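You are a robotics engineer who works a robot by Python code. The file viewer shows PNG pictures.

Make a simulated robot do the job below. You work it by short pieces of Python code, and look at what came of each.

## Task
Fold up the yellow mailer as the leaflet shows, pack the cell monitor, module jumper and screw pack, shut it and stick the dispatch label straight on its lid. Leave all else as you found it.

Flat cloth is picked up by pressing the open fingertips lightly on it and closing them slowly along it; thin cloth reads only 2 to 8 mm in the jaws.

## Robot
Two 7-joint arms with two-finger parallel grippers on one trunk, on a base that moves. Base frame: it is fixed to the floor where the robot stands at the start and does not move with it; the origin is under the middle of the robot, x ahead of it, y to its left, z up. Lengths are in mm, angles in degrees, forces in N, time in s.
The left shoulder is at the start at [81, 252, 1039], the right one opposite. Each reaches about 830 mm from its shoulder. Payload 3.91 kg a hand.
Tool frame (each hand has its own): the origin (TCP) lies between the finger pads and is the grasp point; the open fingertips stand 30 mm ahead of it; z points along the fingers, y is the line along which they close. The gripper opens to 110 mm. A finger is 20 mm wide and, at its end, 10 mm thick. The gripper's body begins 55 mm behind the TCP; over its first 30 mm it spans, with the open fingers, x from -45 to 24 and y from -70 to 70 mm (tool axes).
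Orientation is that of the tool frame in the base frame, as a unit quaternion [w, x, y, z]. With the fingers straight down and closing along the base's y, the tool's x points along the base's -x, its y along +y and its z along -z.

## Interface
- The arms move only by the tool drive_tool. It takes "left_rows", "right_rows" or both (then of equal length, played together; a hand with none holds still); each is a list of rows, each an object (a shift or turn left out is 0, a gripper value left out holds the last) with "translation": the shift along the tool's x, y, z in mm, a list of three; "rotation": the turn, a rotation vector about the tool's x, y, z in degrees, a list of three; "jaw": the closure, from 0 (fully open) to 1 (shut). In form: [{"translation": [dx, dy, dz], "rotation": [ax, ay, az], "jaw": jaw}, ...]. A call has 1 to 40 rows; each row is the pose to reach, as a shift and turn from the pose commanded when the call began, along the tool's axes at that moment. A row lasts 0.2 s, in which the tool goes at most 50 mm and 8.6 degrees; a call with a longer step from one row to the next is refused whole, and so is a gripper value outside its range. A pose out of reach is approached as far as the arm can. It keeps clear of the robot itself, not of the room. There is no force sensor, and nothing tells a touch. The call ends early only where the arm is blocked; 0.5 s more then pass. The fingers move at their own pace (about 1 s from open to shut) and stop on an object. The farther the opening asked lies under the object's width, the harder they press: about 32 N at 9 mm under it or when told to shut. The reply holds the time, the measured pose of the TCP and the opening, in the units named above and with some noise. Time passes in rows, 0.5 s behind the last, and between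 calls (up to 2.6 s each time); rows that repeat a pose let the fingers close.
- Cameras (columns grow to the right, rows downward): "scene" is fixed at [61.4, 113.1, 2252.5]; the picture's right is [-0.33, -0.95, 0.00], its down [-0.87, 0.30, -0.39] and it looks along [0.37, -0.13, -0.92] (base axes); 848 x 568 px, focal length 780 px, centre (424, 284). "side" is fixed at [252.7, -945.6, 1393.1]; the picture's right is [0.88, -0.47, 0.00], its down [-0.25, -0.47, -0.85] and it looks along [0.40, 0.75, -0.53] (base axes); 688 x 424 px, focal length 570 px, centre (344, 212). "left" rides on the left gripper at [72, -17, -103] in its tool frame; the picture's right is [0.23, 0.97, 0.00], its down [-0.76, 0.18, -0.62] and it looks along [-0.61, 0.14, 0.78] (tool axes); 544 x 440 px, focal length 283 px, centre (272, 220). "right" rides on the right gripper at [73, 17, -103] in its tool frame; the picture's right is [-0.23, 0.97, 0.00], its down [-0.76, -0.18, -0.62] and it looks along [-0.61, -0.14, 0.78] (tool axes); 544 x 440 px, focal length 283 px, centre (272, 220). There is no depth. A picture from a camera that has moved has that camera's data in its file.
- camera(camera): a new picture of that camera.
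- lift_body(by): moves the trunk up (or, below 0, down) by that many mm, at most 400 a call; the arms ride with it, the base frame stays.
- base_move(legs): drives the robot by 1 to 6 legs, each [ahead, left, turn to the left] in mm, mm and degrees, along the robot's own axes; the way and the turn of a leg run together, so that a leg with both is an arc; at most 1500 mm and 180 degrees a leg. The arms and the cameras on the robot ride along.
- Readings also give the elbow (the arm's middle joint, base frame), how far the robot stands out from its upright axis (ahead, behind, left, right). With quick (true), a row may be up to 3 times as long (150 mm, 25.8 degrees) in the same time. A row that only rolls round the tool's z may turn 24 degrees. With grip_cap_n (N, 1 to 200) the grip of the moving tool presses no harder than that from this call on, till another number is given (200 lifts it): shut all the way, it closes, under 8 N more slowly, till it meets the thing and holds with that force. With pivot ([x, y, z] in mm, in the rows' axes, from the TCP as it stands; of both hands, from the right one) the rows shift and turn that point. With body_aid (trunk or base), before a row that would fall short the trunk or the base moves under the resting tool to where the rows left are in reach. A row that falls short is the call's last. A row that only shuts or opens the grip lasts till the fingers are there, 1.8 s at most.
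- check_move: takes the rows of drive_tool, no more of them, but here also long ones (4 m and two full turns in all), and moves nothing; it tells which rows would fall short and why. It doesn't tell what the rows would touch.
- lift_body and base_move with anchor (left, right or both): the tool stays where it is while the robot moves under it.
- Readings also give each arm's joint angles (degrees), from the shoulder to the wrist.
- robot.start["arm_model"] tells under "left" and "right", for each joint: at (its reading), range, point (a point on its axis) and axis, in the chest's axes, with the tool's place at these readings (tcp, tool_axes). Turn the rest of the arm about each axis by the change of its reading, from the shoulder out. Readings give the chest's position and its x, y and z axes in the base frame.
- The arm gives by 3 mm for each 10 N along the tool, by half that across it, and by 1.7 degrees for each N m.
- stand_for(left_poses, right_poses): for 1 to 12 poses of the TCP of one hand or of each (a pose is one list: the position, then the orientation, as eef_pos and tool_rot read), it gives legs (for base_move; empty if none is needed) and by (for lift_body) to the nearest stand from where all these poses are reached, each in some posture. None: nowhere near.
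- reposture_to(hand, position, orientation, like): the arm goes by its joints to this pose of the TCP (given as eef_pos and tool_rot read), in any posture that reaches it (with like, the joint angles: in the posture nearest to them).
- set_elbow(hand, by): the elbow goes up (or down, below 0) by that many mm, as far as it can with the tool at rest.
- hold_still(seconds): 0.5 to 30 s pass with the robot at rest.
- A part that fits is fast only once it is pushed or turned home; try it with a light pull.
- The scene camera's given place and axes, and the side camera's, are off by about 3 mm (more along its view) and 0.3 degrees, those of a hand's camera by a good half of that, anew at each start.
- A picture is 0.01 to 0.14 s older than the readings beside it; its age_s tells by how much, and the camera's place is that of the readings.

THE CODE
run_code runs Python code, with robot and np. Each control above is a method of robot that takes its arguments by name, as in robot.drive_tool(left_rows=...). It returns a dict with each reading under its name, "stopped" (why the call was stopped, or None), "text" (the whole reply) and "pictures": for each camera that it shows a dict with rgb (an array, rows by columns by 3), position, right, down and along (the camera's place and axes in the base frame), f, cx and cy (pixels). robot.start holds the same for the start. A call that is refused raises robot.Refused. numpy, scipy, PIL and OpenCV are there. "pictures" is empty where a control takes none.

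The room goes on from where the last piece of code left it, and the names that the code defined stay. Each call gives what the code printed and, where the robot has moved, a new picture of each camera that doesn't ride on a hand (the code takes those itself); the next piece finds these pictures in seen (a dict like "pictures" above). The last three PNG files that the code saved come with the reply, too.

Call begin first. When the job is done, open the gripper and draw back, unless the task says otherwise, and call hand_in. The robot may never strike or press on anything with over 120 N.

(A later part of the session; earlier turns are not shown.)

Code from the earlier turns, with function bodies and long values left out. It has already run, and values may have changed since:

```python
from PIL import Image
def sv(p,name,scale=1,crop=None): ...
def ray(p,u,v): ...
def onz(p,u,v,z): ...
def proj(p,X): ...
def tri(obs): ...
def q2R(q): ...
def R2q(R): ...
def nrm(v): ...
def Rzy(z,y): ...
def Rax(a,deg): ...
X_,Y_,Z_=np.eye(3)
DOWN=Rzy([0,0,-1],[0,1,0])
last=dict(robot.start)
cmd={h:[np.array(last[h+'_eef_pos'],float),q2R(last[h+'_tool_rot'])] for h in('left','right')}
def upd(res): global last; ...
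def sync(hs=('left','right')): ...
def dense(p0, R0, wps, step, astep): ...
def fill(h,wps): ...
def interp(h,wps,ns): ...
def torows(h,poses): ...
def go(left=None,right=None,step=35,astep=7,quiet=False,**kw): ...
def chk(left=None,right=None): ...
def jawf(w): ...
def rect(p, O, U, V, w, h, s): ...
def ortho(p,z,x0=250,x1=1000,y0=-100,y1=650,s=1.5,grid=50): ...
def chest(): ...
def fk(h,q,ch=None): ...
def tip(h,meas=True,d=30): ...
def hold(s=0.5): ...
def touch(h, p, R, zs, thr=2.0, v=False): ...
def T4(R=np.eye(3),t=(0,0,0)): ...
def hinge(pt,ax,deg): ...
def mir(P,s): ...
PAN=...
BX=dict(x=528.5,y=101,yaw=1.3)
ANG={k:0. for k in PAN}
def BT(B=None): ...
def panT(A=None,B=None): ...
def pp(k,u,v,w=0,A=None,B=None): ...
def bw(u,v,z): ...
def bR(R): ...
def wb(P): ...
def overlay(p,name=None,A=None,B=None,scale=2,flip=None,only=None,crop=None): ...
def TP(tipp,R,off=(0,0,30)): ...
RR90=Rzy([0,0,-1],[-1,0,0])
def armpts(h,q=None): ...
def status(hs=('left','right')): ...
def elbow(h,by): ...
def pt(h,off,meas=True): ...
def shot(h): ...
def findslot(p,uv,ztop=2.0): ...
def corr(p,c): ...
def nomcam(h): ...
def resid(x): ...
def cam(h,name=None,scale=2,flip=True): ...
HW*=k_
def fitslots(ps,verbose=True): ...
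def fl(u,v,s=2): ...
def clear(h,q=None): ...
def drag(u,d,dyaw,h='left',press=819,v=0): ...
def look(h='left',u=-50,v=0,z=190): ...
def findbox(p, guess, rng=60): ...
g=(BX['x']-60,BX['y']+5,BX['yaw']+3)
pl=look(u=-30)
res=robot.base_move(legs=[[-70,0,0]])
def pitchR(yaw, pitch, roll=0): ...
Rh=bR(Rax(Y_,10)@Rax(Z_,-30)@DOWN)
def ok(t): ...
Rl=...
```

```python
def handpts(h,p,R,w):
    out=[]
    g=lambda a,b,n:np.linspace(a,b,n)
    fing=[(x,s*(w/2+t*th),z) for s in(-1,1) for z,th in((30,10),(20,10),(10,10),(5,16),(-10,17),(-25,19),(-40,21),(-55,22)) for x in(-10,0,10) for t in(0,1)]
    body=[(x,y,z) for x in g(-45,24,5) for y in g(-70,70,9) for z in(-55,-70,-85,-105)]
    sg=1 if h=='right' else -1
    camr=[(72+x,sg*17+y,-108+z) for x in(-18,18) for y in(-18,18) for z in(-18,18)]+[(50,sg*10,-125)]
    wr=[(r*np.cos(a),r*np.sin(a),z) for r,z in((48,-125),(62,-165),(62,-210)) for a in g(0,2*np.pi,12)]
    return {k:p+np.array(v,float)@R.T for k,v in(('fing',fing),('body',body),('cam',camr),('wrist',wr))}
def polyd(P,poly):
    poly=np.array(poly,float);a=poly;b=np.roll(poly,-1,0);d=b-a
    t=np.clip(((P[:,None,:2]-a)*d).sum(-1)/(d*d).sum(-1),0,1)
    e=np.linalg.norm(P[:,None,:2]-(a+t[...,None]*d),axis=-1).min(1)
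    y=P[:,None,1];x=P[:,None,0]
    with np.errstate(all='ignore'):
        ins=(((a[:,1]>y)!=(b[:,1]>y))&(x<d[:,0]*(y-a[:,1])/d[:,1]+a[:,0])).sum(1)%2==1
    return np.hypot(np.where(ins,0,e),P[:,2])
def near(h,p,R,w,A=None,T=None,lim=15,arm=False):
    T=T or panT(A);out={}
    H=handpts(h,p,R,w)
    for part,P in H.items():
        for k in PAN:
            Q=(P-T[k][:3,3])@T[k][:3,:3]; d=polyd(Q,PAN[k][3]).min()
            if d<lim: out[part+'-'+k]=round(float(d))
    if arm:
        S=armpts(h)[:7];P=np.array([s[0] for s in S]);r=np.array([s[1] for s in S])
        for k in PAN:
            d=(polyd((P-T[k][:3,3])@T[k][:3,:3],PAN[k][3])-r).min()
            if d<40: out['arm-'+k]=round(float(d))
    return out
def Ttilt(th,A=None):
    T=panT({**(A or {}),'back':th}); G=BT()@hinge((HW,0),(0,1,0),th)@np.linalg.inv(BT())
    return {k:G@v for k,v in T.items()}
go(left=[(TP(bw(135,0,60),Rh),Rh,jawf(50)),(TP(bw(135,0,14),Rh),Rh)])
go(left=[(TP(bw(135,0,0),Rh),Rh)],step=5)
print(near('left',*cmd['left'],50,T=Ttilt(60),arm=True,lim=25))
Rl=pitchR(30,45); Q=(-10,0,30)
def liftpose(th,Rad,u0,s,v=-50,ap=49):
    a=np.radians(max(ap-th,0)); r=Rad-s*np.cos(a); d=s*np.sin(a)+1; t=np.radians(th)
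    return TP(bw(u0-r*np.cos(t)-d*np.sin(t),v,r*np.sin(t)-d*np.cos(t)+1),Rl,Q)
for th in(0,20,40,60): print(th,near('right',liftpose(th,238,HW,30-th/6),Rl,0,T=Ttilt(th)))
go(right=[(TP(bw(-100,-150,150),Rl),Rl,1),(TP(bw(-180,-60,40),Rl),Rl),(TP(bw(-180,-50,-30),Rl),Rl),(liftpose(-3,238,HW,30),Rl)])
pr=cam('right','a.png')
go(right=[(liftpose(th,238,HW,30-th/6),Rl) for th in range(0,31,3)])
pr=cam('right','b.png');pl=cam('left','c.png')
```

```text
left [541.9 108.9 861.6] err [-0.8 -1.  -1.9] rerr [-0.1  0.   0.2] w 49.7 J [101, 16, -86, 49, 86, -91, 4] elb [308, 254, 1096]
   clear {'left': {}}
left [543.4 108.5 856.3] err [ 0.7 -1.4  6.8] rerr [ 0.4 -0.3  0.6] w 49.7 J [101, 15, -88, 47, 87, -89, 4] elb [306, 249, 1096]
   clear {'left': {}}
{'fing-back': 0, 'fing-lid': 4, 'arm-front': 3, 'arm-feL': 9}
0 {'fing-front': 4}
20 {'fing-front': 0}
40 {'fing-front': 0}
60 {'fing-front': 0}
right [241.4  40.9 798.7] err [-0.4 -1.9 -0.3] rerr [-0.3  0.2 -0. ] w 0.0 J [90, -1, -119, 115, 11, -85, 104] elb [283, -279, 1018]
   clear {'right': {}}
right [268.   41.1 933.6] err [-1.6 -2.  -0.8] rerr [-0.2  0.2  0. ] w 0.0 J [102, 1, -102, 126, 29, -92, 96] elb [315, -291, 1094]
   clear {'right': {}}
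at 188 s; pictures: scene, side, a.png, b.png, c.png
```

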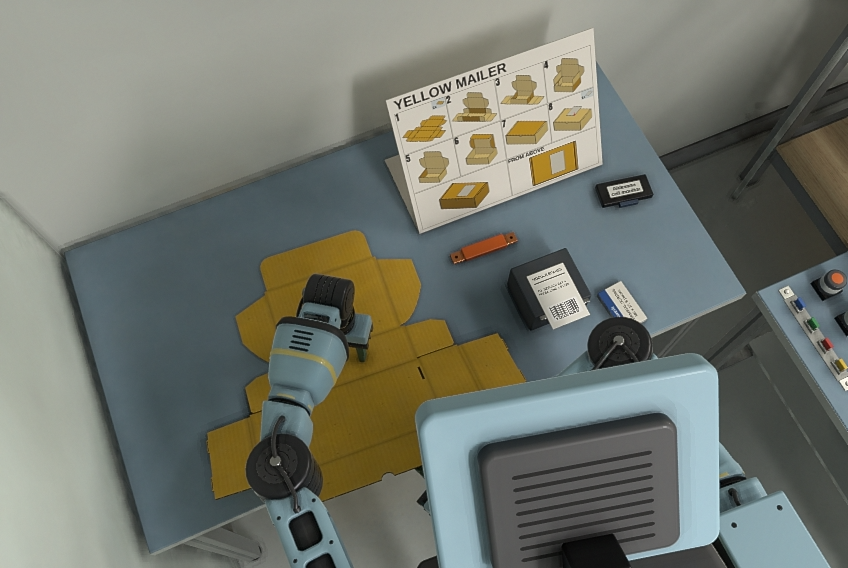

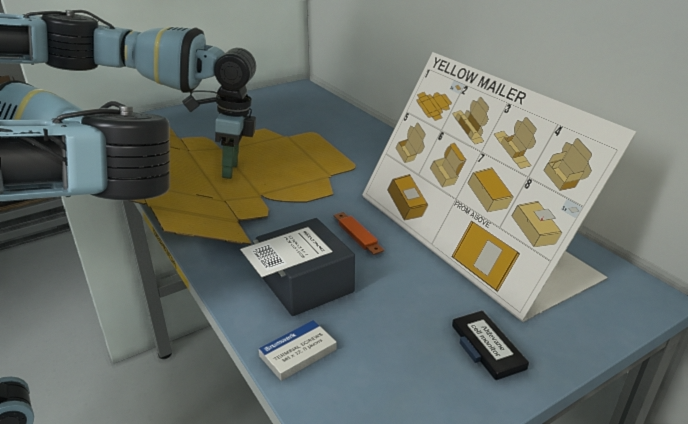

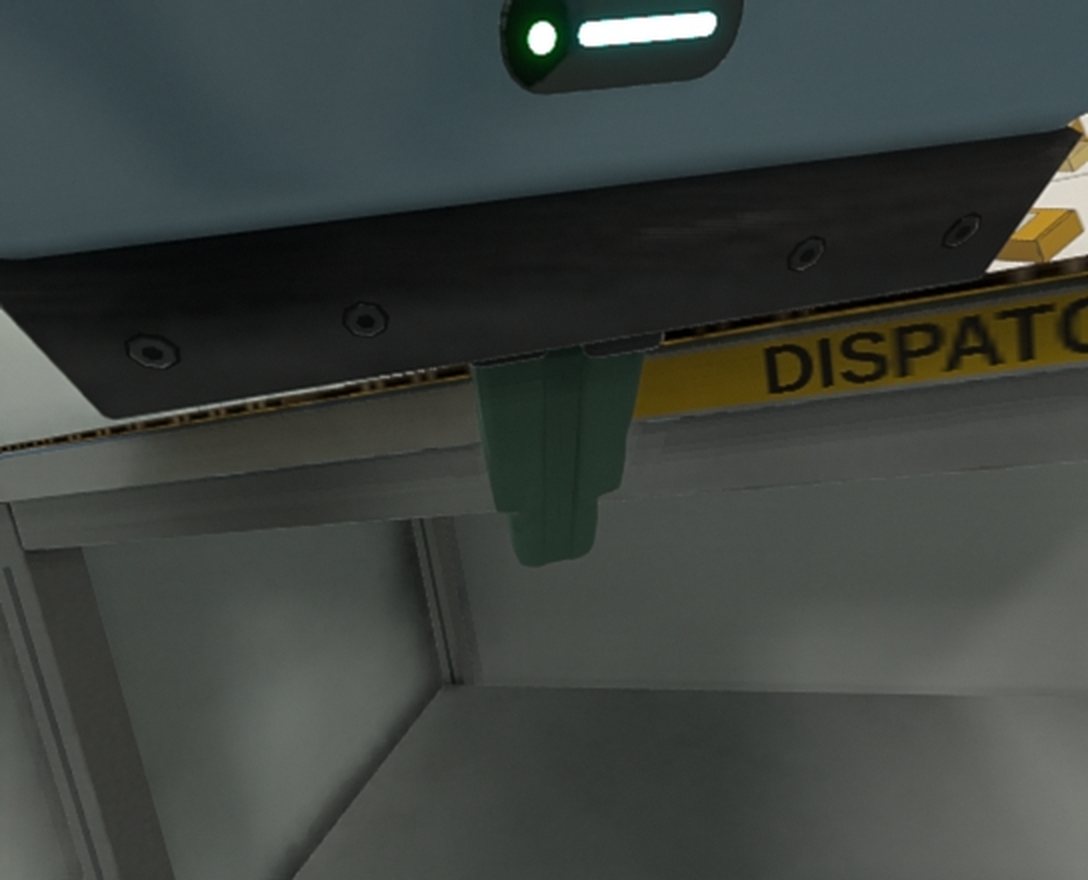

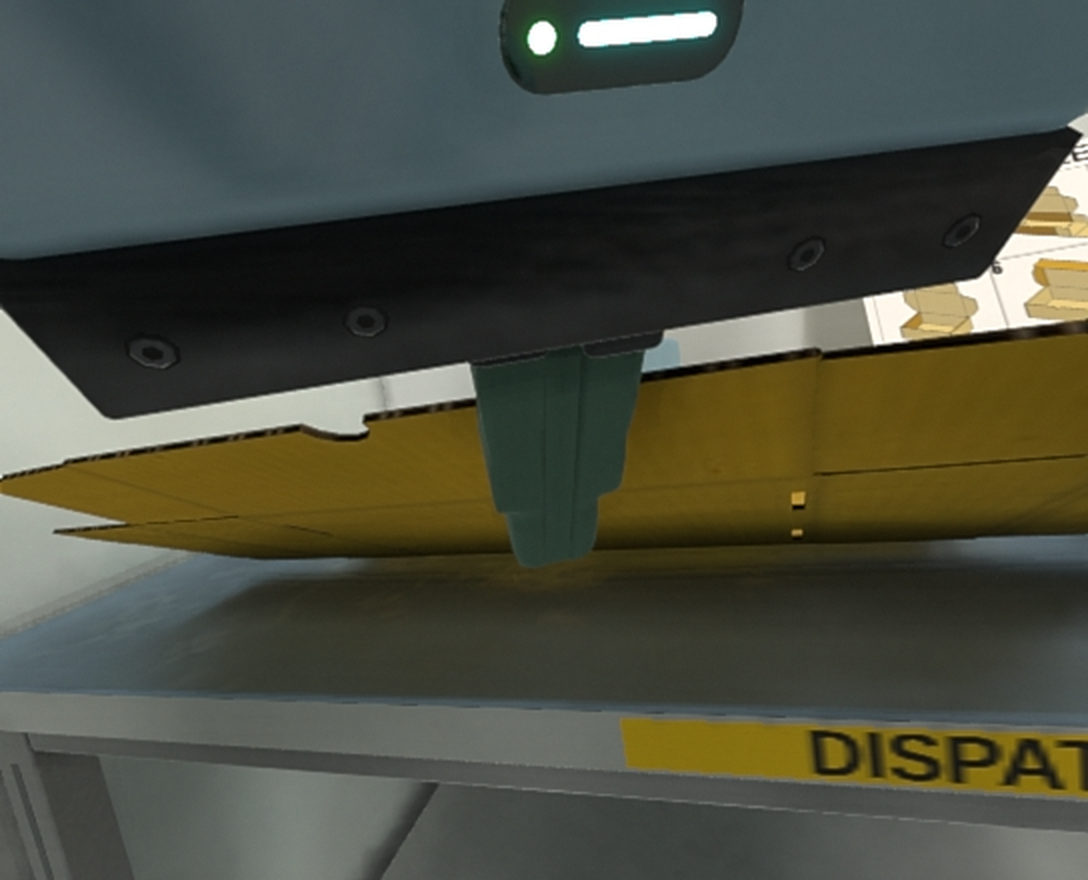

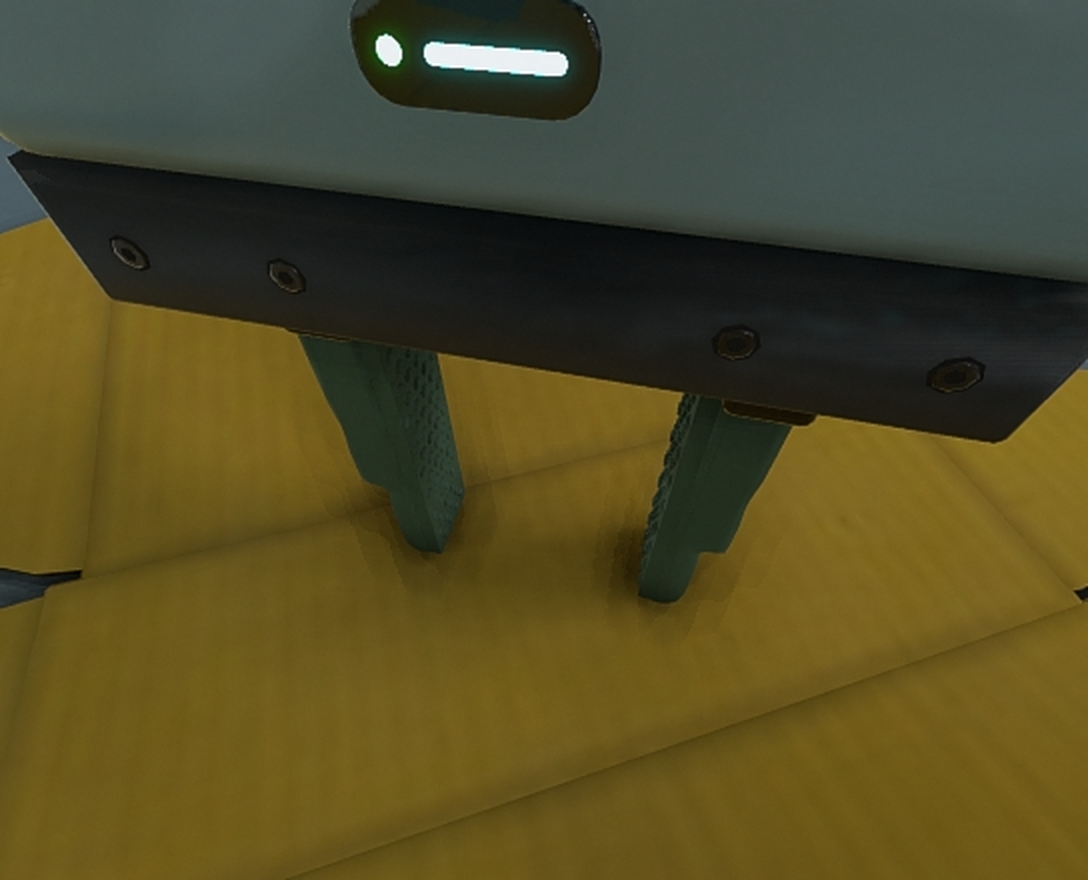

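```python
elbow('left',70)
print(near('left',*cmd['left'],50,T=Ttilt(58),arm=True,lim=25))
go(right=[(liftpose(th,238,HW,30-th/6),Rl) for th in range(33,59,3)])
hold(1)
sd1=cam('side')
go(right=[(liftpose(th,238,HW,30-th/6),Rl) for th in range(54,5,-4)])
sd2=cam('side');pr=cam('right')
def overT(p,T,name=None,scale=2,crop=None,only=None):
    global panT
    old=panT; panT=lambda A=None,B=None:T
    try: return overlay(p,name,scale=scale,crop=crop,only=only)
    finally: panT=old
a=overT(sd1,Ttilt(57),scale=3,crop=(60,20,380,300)); b=overT(sd2,Ttilt(30),scale=3,crop=(60,20,380,300))
Image.fromarray(np.hstack([a,b])).save('a.png'); overT(pr,Ttilt(30),'b.png')
```

```text
left [545.7 108.9 856.3] err [ 3.  -1.   6.8] rerr [ 0.4 -0.5  0.4] w 49.9 J [116, 10, -128, 47, 124, -73, -1] elb [316, 228, 1160]
   clear {'left': {}}
{'fing-back': 0, 'fing-lid': 4}
right [ 339.3   45.5 1017.9] err [-1.2  1.8  0.9] rerr [-0.2  0.4  0. ] w 0.0 J [110, 6, -90, 119, 43, -86, 84] elb [320, -318, 1148]
   clear {'right': {}}
right [240.9  42.7 835.5] err [-1.1 -0.1 -1.6] rerr [-0.3  0.2 -0. ] w 0.0 J [93, -1, -116, 120, 15, -88, 102] elb [293, -279, 1039]
   clear {'right': {}}
at 196 s; pictures: scene, side, a.png, b.png
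```

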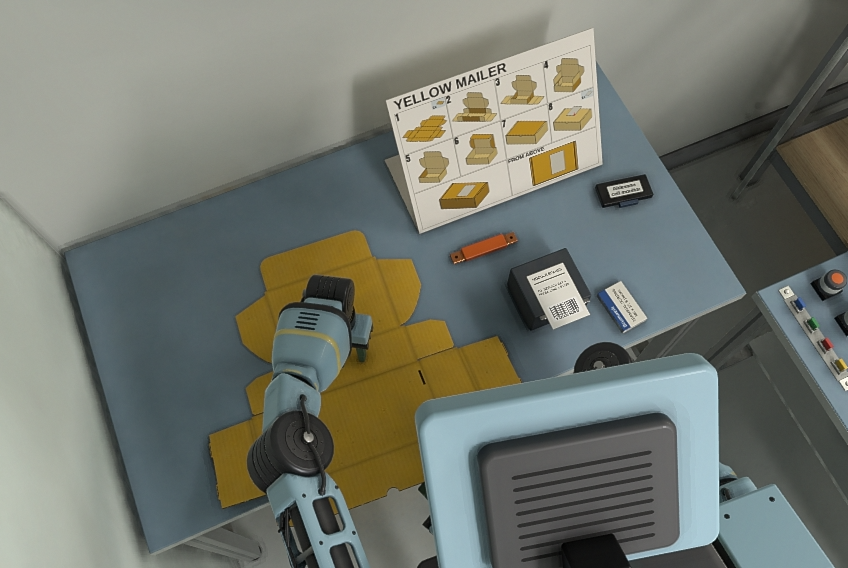

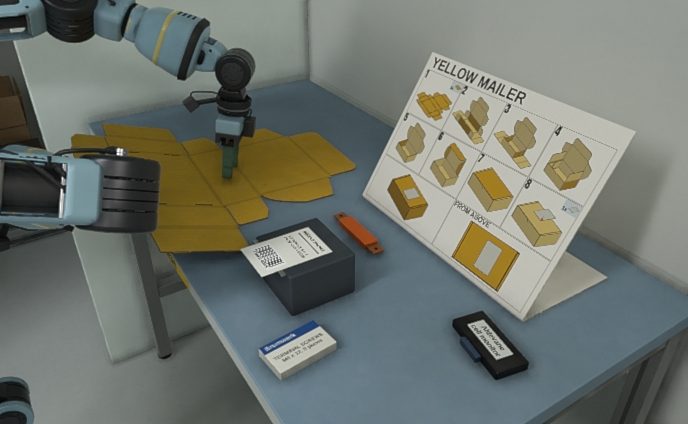

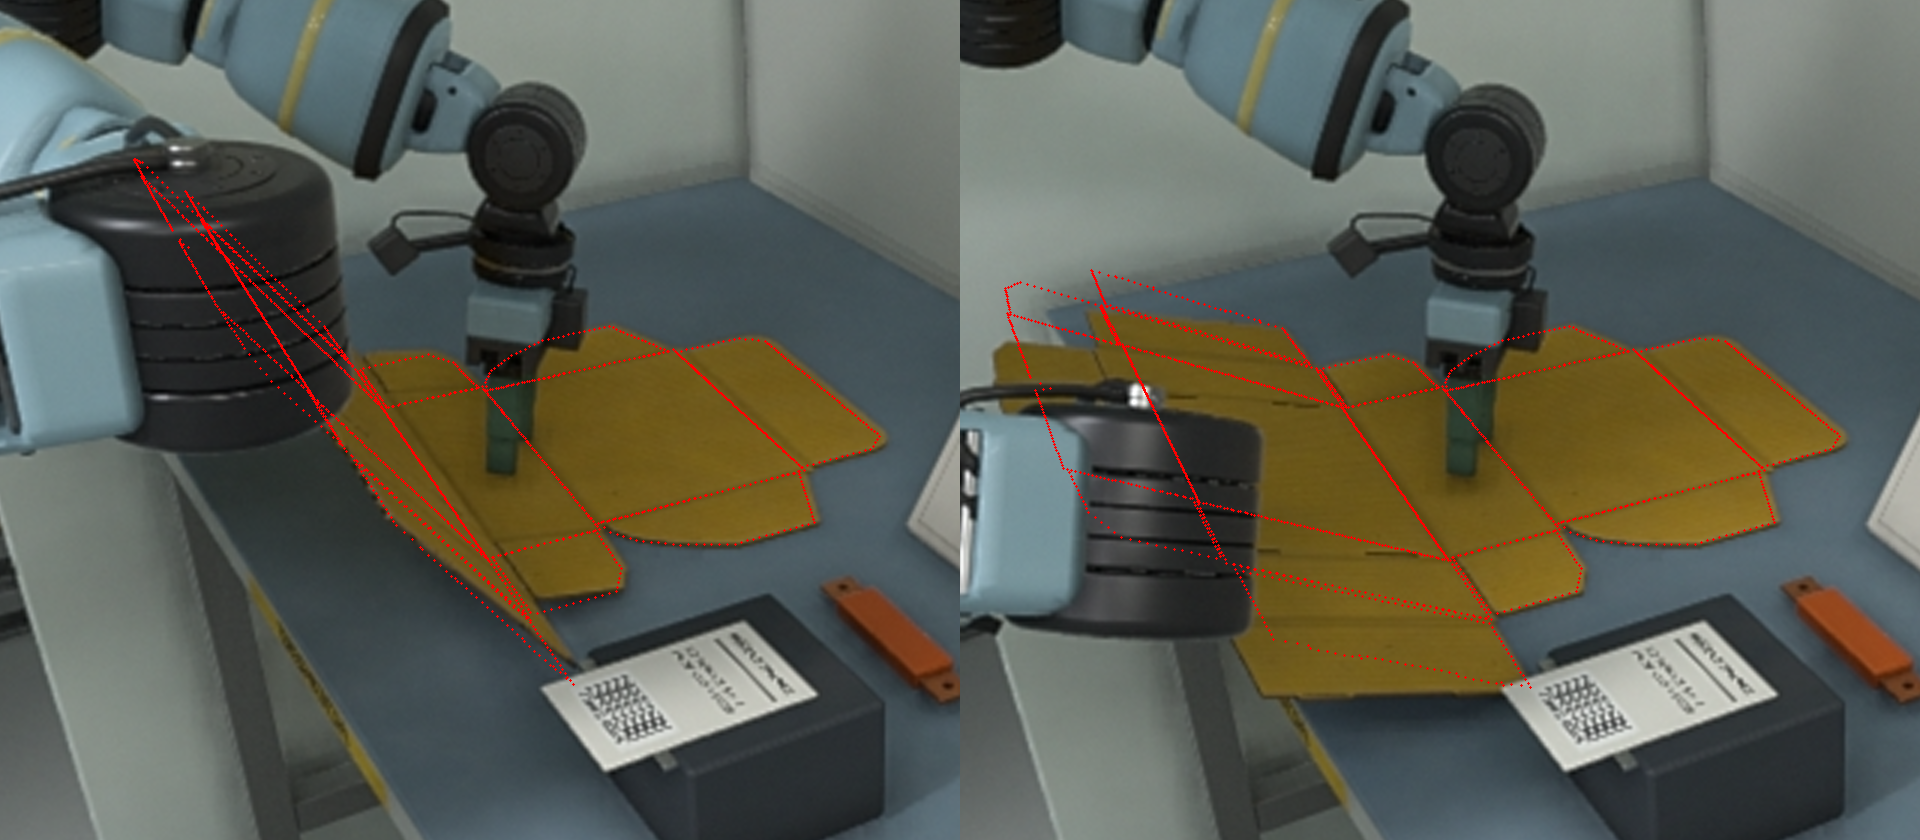

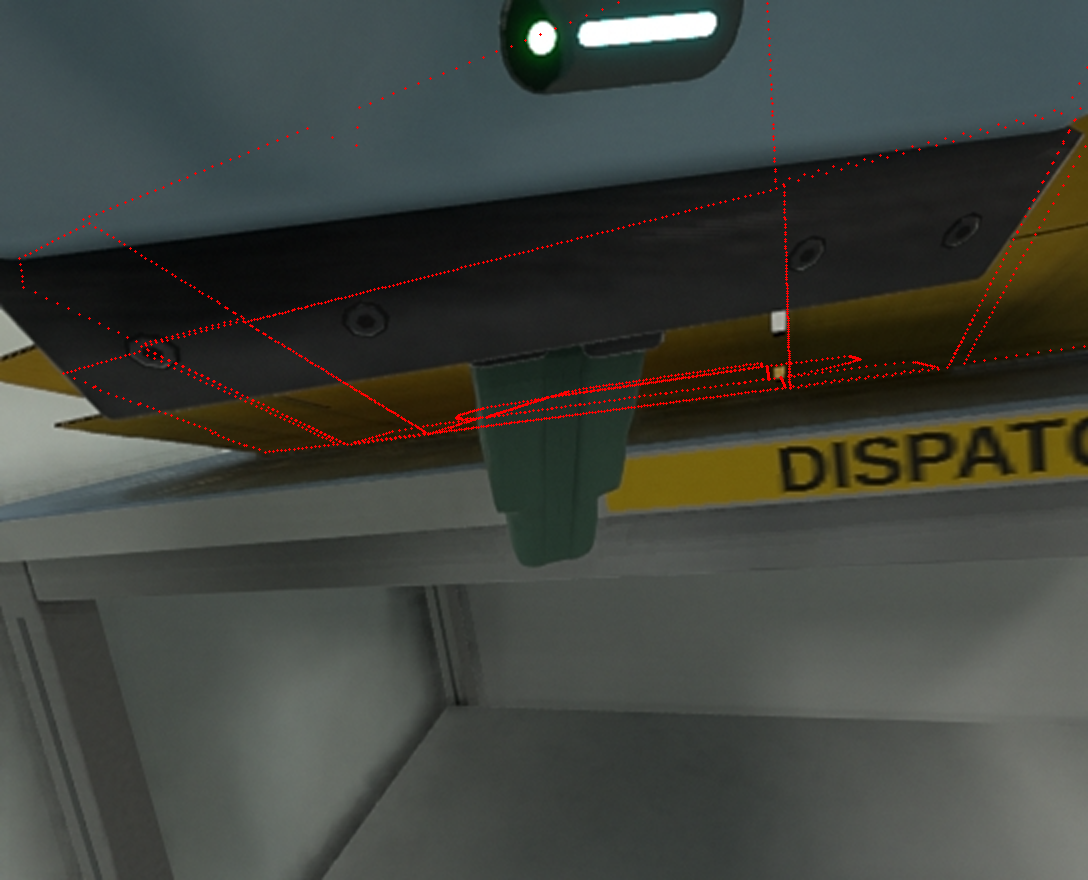

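```python
for th in(65,70,75,80): print(th,near('left',*cmd['left'],50,T=Ttilt(th),arm=True,lim=30))
print(chk(right=[(liftpose(th,238,HW,max(30-th/6,20),v=-70),Rl) for th in (30,50,60,65,70,75)]))
```

```text
65 {'fing-base': 28, 'fing-back': 0, 'fing-lid': 4, 'arm-front': 26}
70 {'fing-base': 28, 'fing-back': 0, 'fing-lid': 4, 'cam-base': 27, 'arm-front': 7, 'arm-feL': 32}
75 {'fing-base': 28, 'fing-back': 0, 'fing-lid': 4, 'cam-base': 16, 'arm-front': -8, 'arm-feL': 22}
80 {'fing-base': 28, 'fing-back': 0, 'fing-lid': 4, 'body-base': 29, 'cam-base': 4, 'cam-front': 17, 'arm-base': 37, 'arm-front': -18, 'arm-feL': 16}
every row is in reach
at 196 s; pictures: scene, side
```

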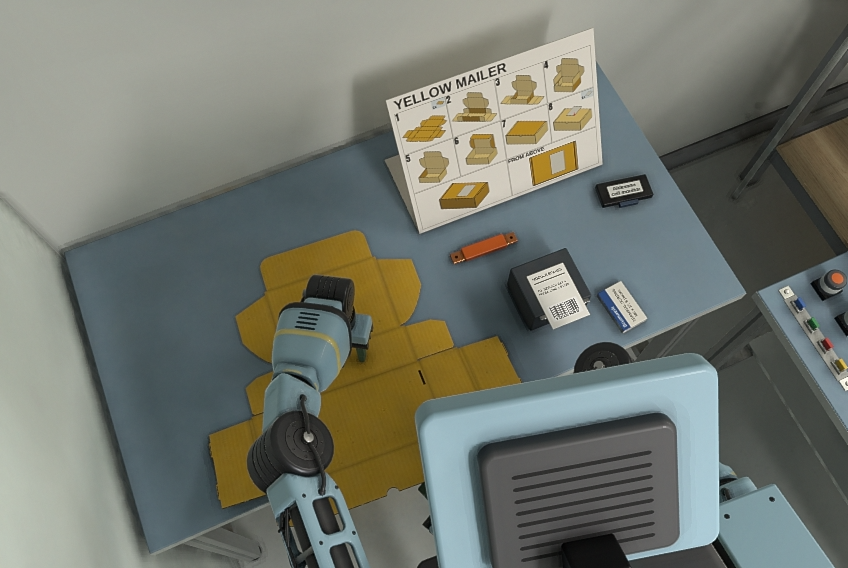

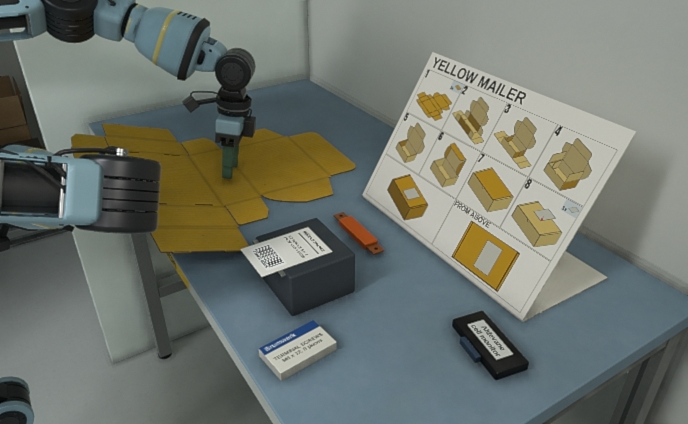

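```python
go(right=[(liftpose(th,238,HW,max(30-th/6,20),v=-50),Rl) for th in range(9,73,3)])
hold(2)
sd1=cam('side');sc1=cam('scene')
go(right=[(liftpose(th,238,HW,30-th/6),Rl) for th in range(68,15,-4)])
sd2=cam('side');sc2=cam('scene')
a=overT(sc1,Ttilt(72),scale=3,crop=(180,220,540,540)); b=overT(sc2,Ttilt(28),scale=3,crop=(180,220,540,540))
Image.fromarray(np.hstack([a,b])).save('a.png'); overT(sd2,Ttilt(28),'b.png',scale=3,crop=(60,20,380,300))
```

```text
right [ 390.8   44.  1042.6] err [-0.6 -0.2  0.4] rerr [-0.2  0.2  0. ] w 0.0 J [113, 8, -88, 112, 47, -80, 76] elb [316, -329, 1166]
   clear {'right': {}}
right [248.7  42.8 878.4] err [ 0.1 -0.1 -0.8] rerr [-0.2  0.1  0. ] w 0.0 J [97, 0, -110, 124, 21, -91, 100] elb [302, -280, 1062]
   clear {'right': {}}
at 206 s; pictures: scene, side, b.png
```

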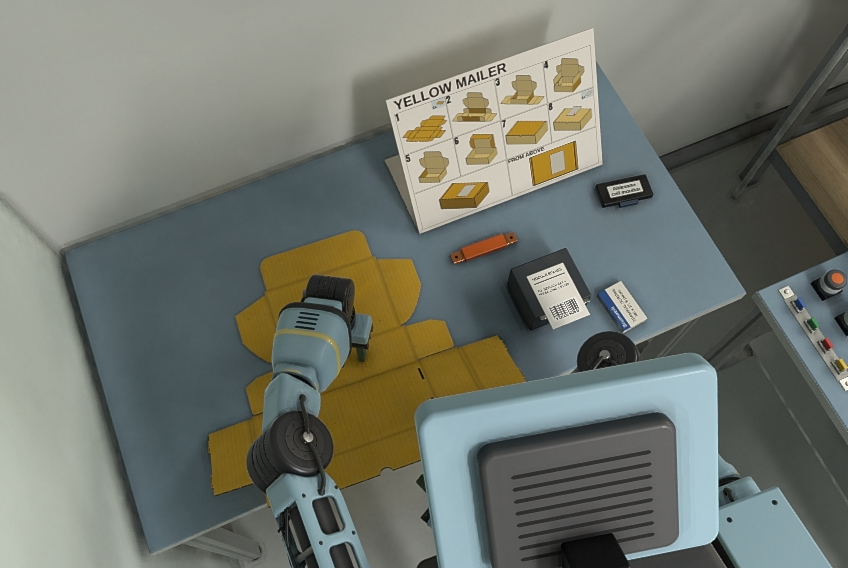

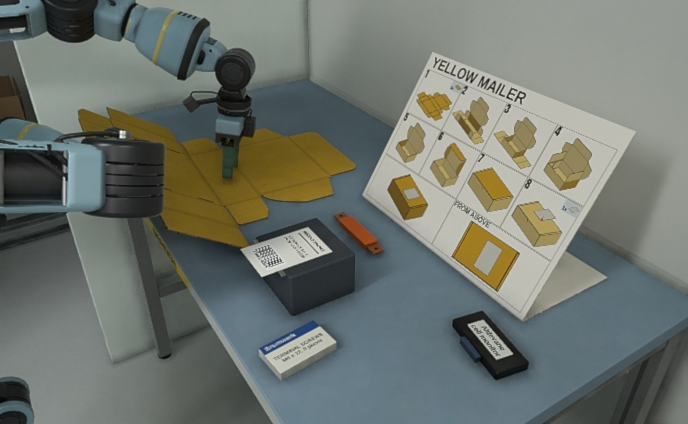

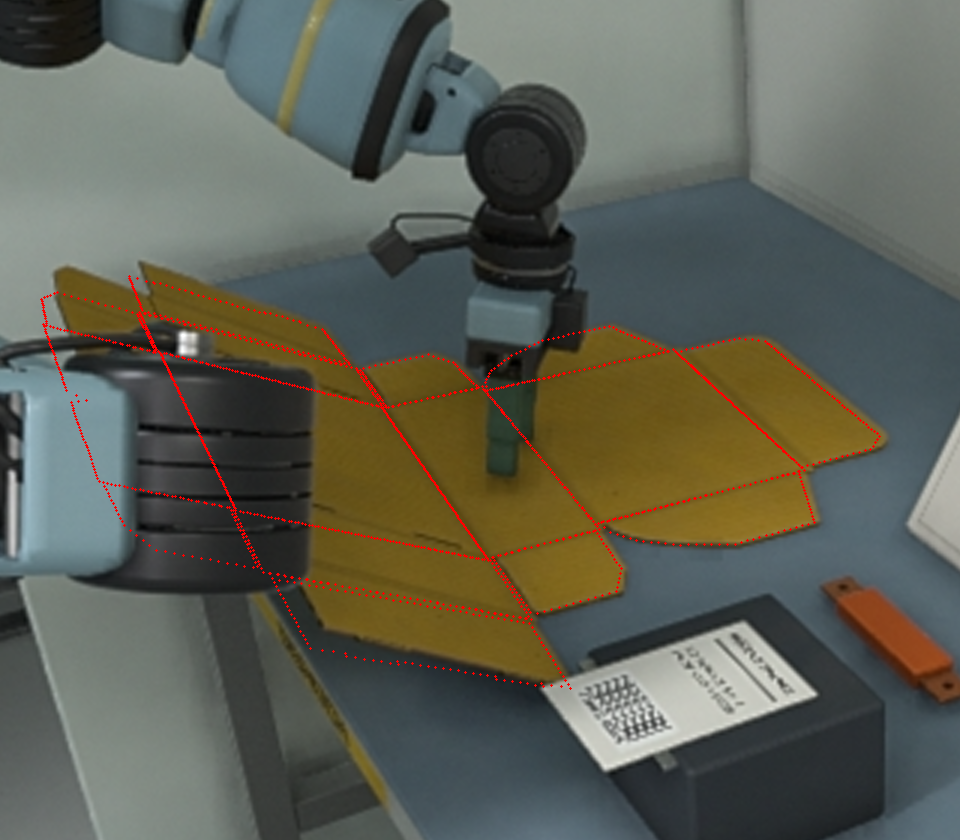

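```python
go(right=[(liftpose(th,238,HW,30),Rl) for th in (10,4,-3)])
c=cmd['left'][0].copy()
go(left=[(c+[0,0,10],None),(c+[0,0,30],None),(c+[0,0,110],None)],step=12)
Rh=bR(DOWN)
go(left=[(TP(bw(20,20,170),Rh),Rh)])
pl=cam('left'); overT(pl,Ttilt(20),'a.png')
```

```text
right [239.   41.  799.2] err [-2.8 -1.8  0.2] rerr [-0.2  0.1  0. ] w 0.0 J [90, -1, -119, 115, 11, -85, 104] elb [286, -280, 1020]
   clear {'right': {}}
left [544.1 108.6 961. ] err [ 1.4 -1.3  1.5] rerr [ 0.1 -0.2  0. ] w 49.6 J [125, 15, -120, 54, 121, -83, 3] elb [310, 250, 1213]
   clear {'left': {}}
left [ 423.5  127.7 1020.1] err [ 1.2 -1.   0.1] rerr [-0.3 -0.2  0.2] w 49.6 J [146, 34, -125, 104, 113, -70, 58] elb [241, 365, 1301]
   clear {'left': {}}
at 211 s; pictures: scene, side, a.png
```

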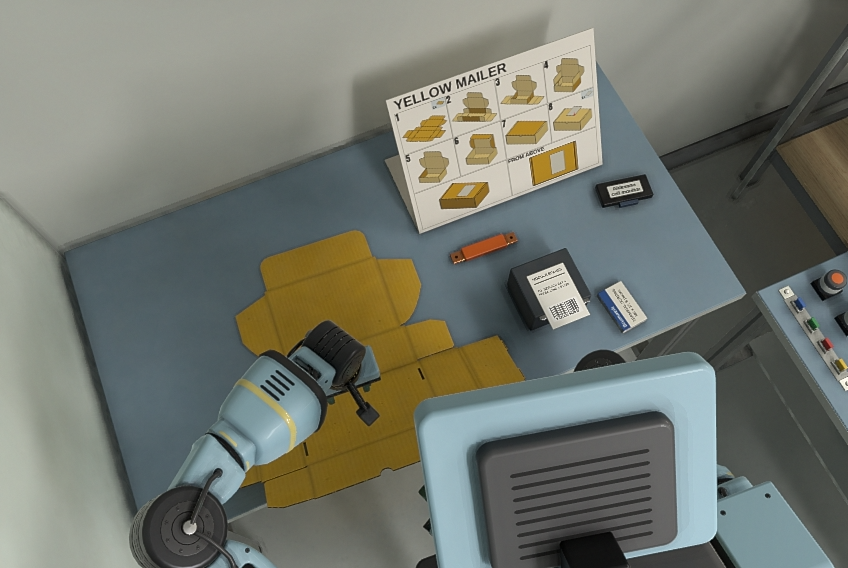

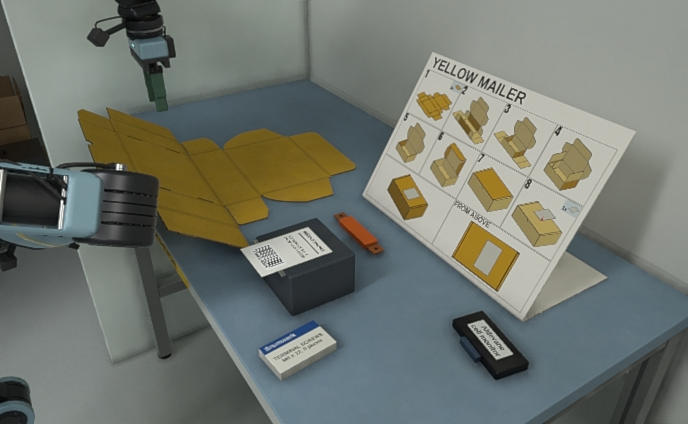

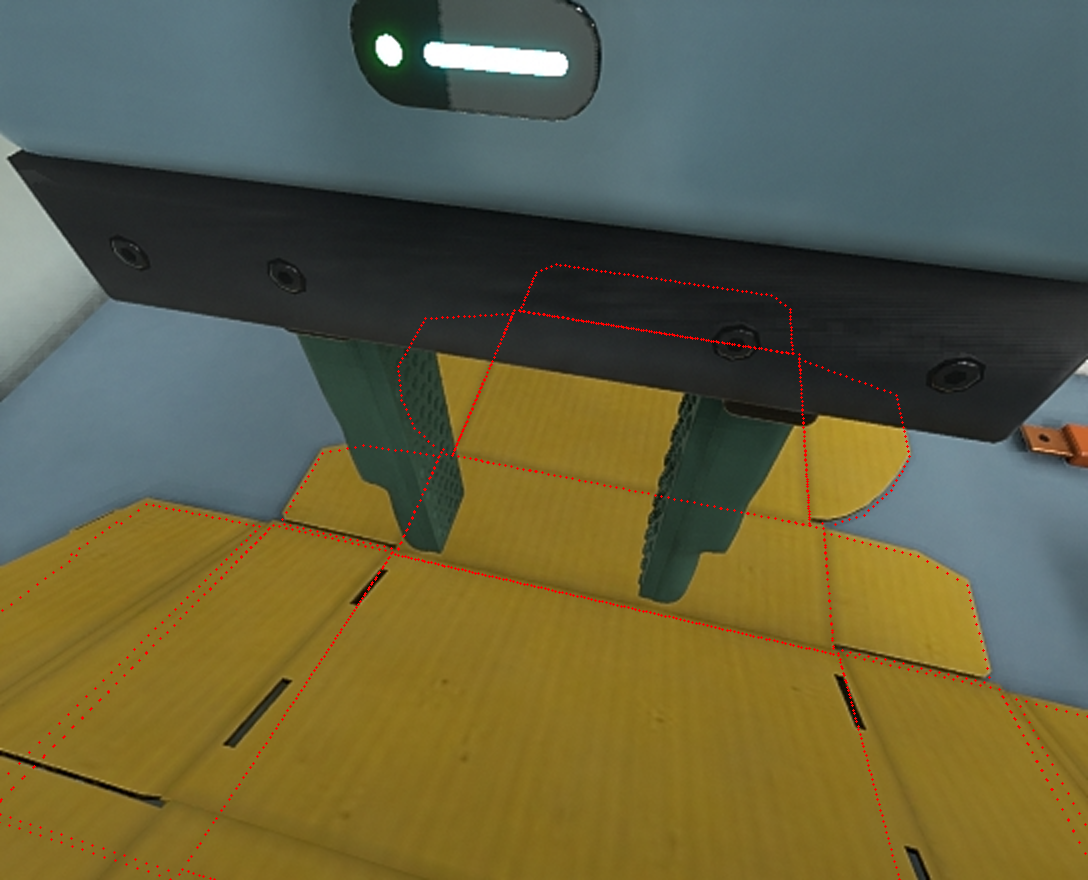

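```python
Rh=bR(Rax(Z_,-50)@DOWN)
def arcp(th,r,v,lift=0): t=np.radians(th); return bw(HW-r*np.cos(t),v,r*np.sin(t)+lift)
go(left=[(TP(arcp(55,65,45,40),Rh),Rh,jawf(30))])
go(left=[(TP(arcp(th,65,45,6+th/3),Rh),Rh) for th in range(50,-1,-5)],step=8)
pl=cam('left'); overlay(pl,'a.png',A={'back':35})
```

```text
left [447.2 153.  944.2] err [ 1.3 -0.9  1. ] rerr [-0.1  0.   0. ] w 29.9 J [132, 37, -122, 98, 103, -68, 5] elb [258, 371, 1244]
   clear {'left': {}}
left [420.3 152.6 854.5] err [ 2.1 -1.  -1.5] rerr [0.  0.  0.2] w 29.9 J [122, 37, -124, 101, 92, -61, 12] elb [264, 376, 1194]
   clear {'left': {}}
at 216 s; pictures: scene, side, a.png
```

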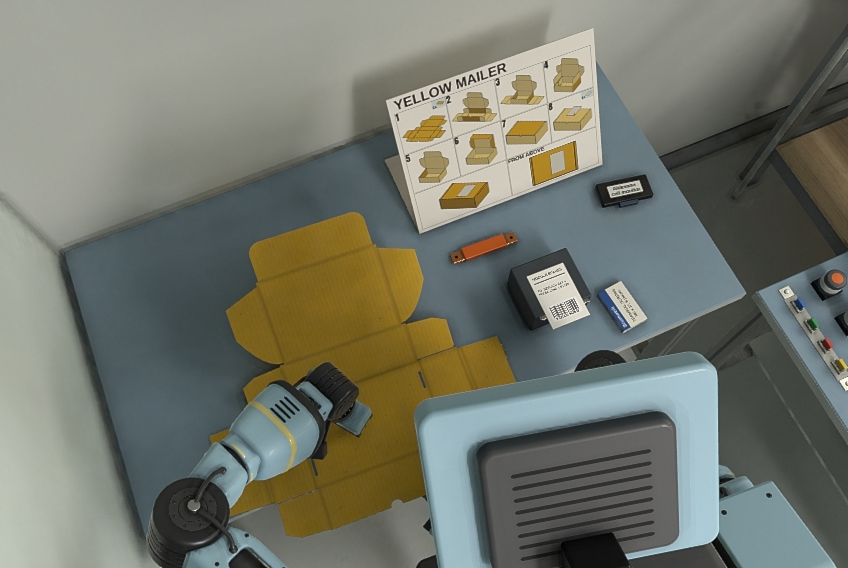

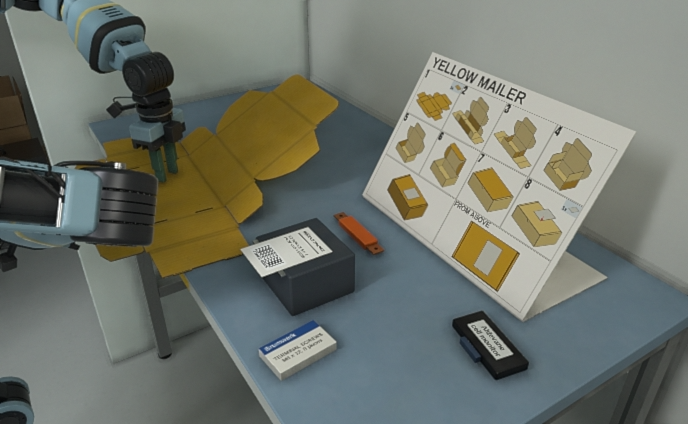

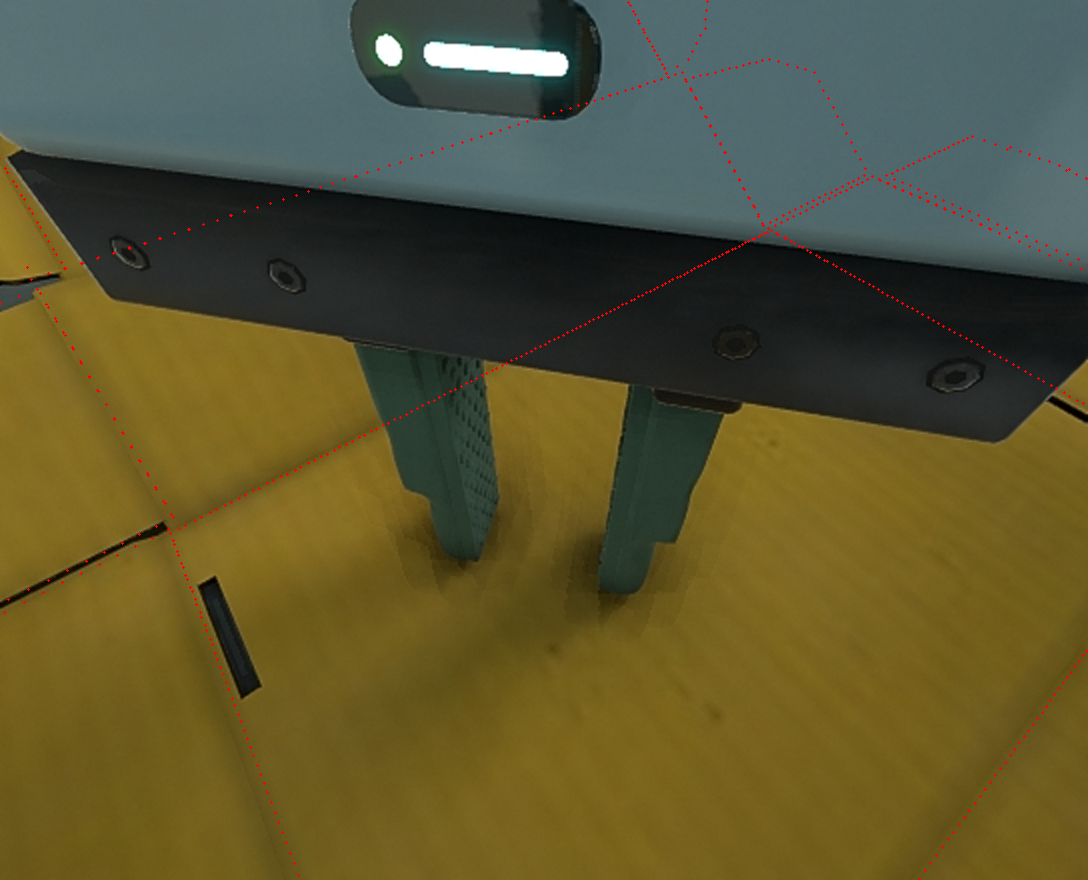

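```python
ANG['back']=35
go(left=[(TP(bw(16,45,-4),Rh),Rh)],step=5)
Q=(-10,-6,30)
def fpose(th,v=-35): return liftpose(th,76,-HW,max(30-th/5,20),v=v)
path=[(fpose(th),Rl) for th in range(-5,116,6)]
print(chk(right=path)); 
for th in (0,30,60,90,115): print(th,near('right',fpose(th),Rl,0,A={'front':th}))
go(right=path,step=8); hold(1)
s1=cam('side'); 
go(right=[(fpose(th),Rl) for th in range(110,59,-10)],step=8)
s2=cam('side');sc=cam('scene')
a=overlay(s1,A={'front':115},scale=4,crop=(80,100,300,300)); b=overlay(s2,A={'front':90},scale=4,crop=(80,100,300,300))
Image.fromarray(np.hstack([a,b])).save('a.png'); overlay(sc,'b.png',A={'front':90},scale=3,crop=(180,200,540,560))
```

```text
left [419.2 152.  851.7] err [ 1.1 -1.6  5.7] rerr [-0.  -0.1  0.2] w 29.9 J [121, 37, -124, 101, 91, -61, 12] elb [264, 375, 1191]
   clear {'left': {}}
every row is in reach
0 {'fing-front': 4}
30 {'fing-front': 1}
60 {'fing-front': 0}
90 {'fing-front': 1}
115 {'fing-front': 1}
right [316.9  63.4 889. ] err [-0.3 -0.3  2.7] rerr [ 0.1 -0.2 -0. ] w 0.0 J [100, 1, -106, 114, 25, -80, 93] elb [309, -291, 1076]
   clear {'right': {}}
right [265.4  61.6 881.5] err [-0.1 -1.6 -1.6] rerr [-0.1  0.1  0.2] w 0.0 J [97, -2, -108, 119, 22, -88, 98] elb [303, -270, 1065]
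   clear {'right': {}}
at 227 s; pictures: scene, side, a.png, b.png
```

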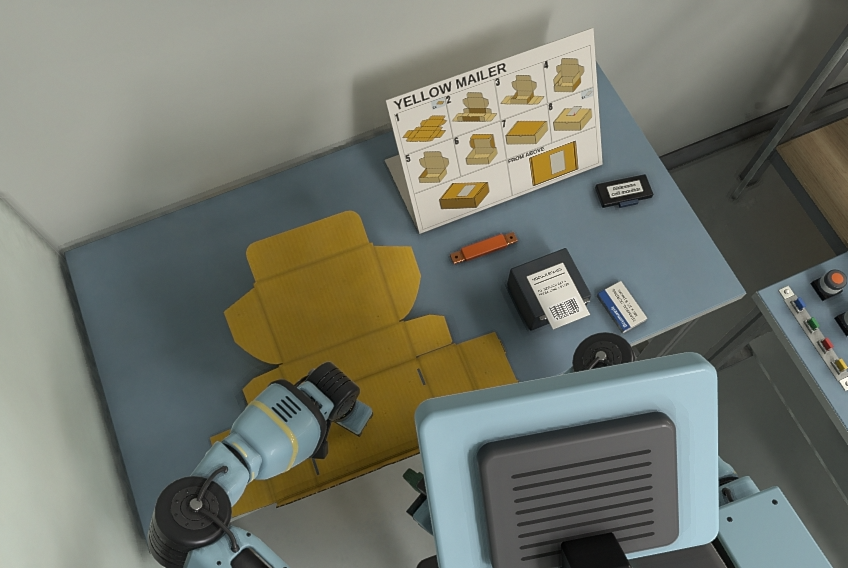

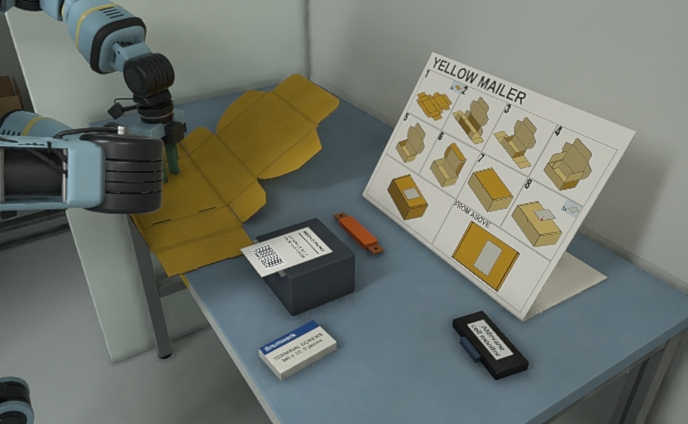

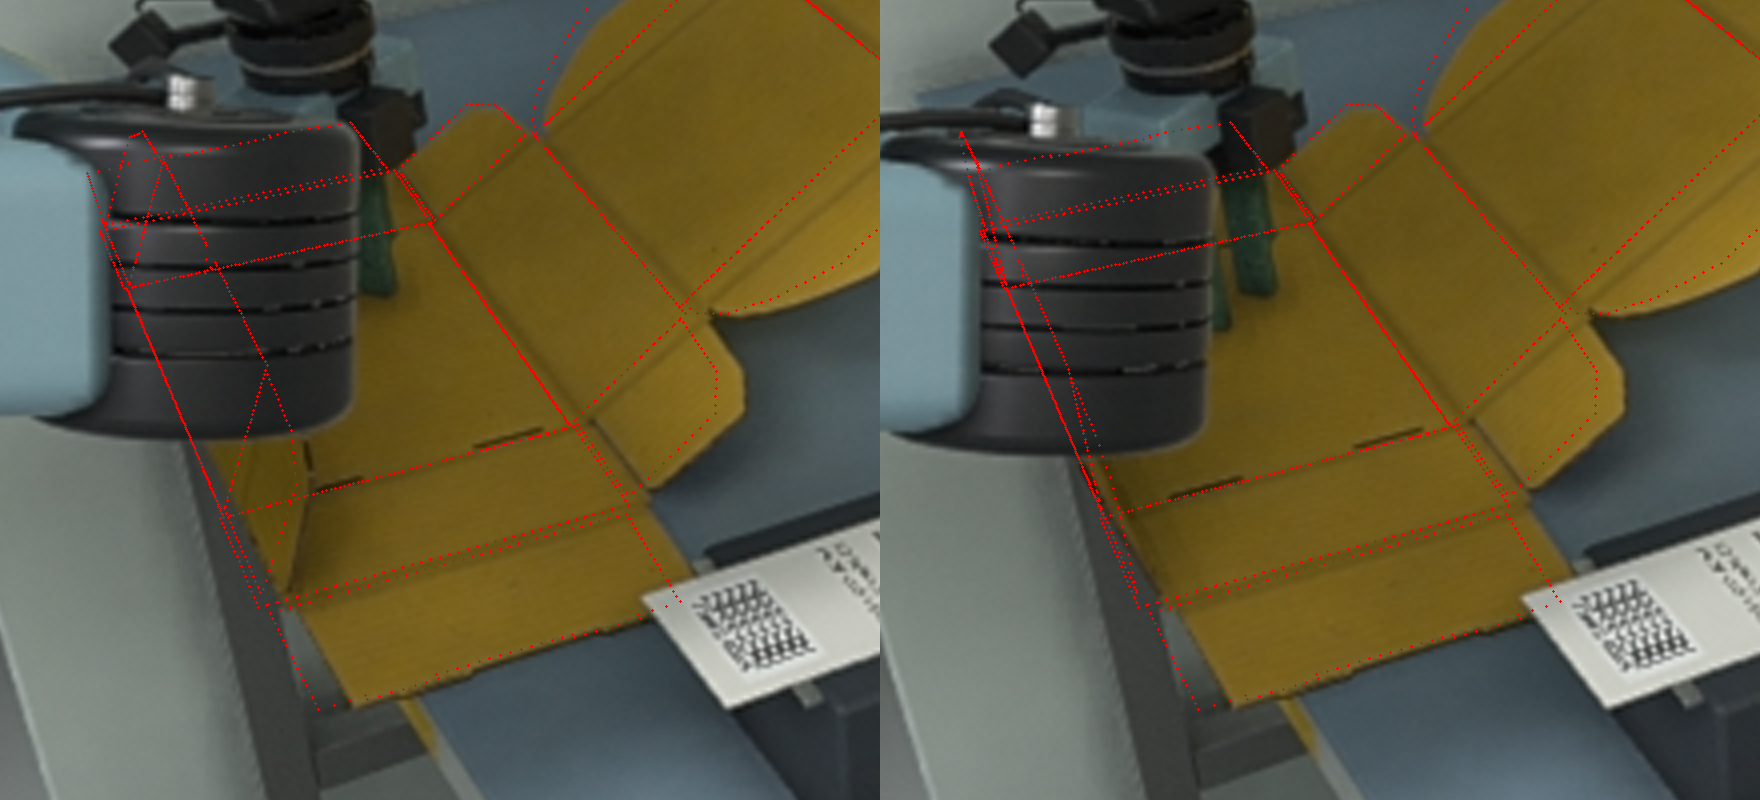

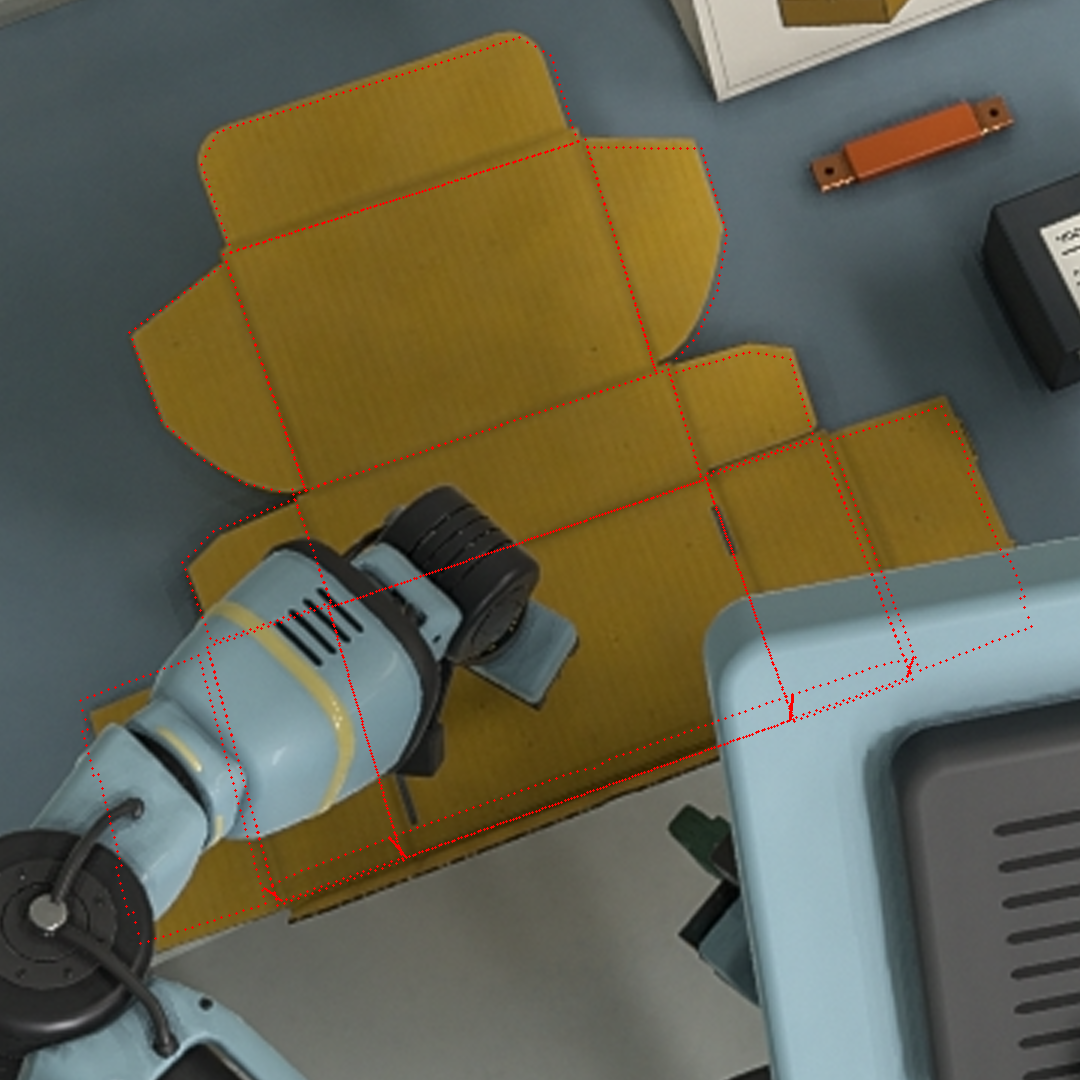

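```python
Rv=Rax(X_,30)@RR90
go(right=[(TP(bw(-150,-50,120),Rl),Rl),([380,-140,1000],Rv,0),([410,-130,960],Rv,0)])
pr=cam('right'); pl=cam('left')
BX.update(x=406,y=108,yaw=2)
fitslots([pr,pl]); overlay(pr,'a.png',A={'front':72,'back':33})
```

```text
right [ 408.6 -131.1  959. ] err [-1.4 -1.1 -1. ] rerr [-0.   0.2 -0.1] w 109.7 J [116, 38, -100, 106, 103, -54, -28] elb [268, -494, 1169]
   clear {'right': {}}
box [406.37, 107.21, 1.8] n 3 res 1.16
at 230 s; pictures: scene, side, a.png
```

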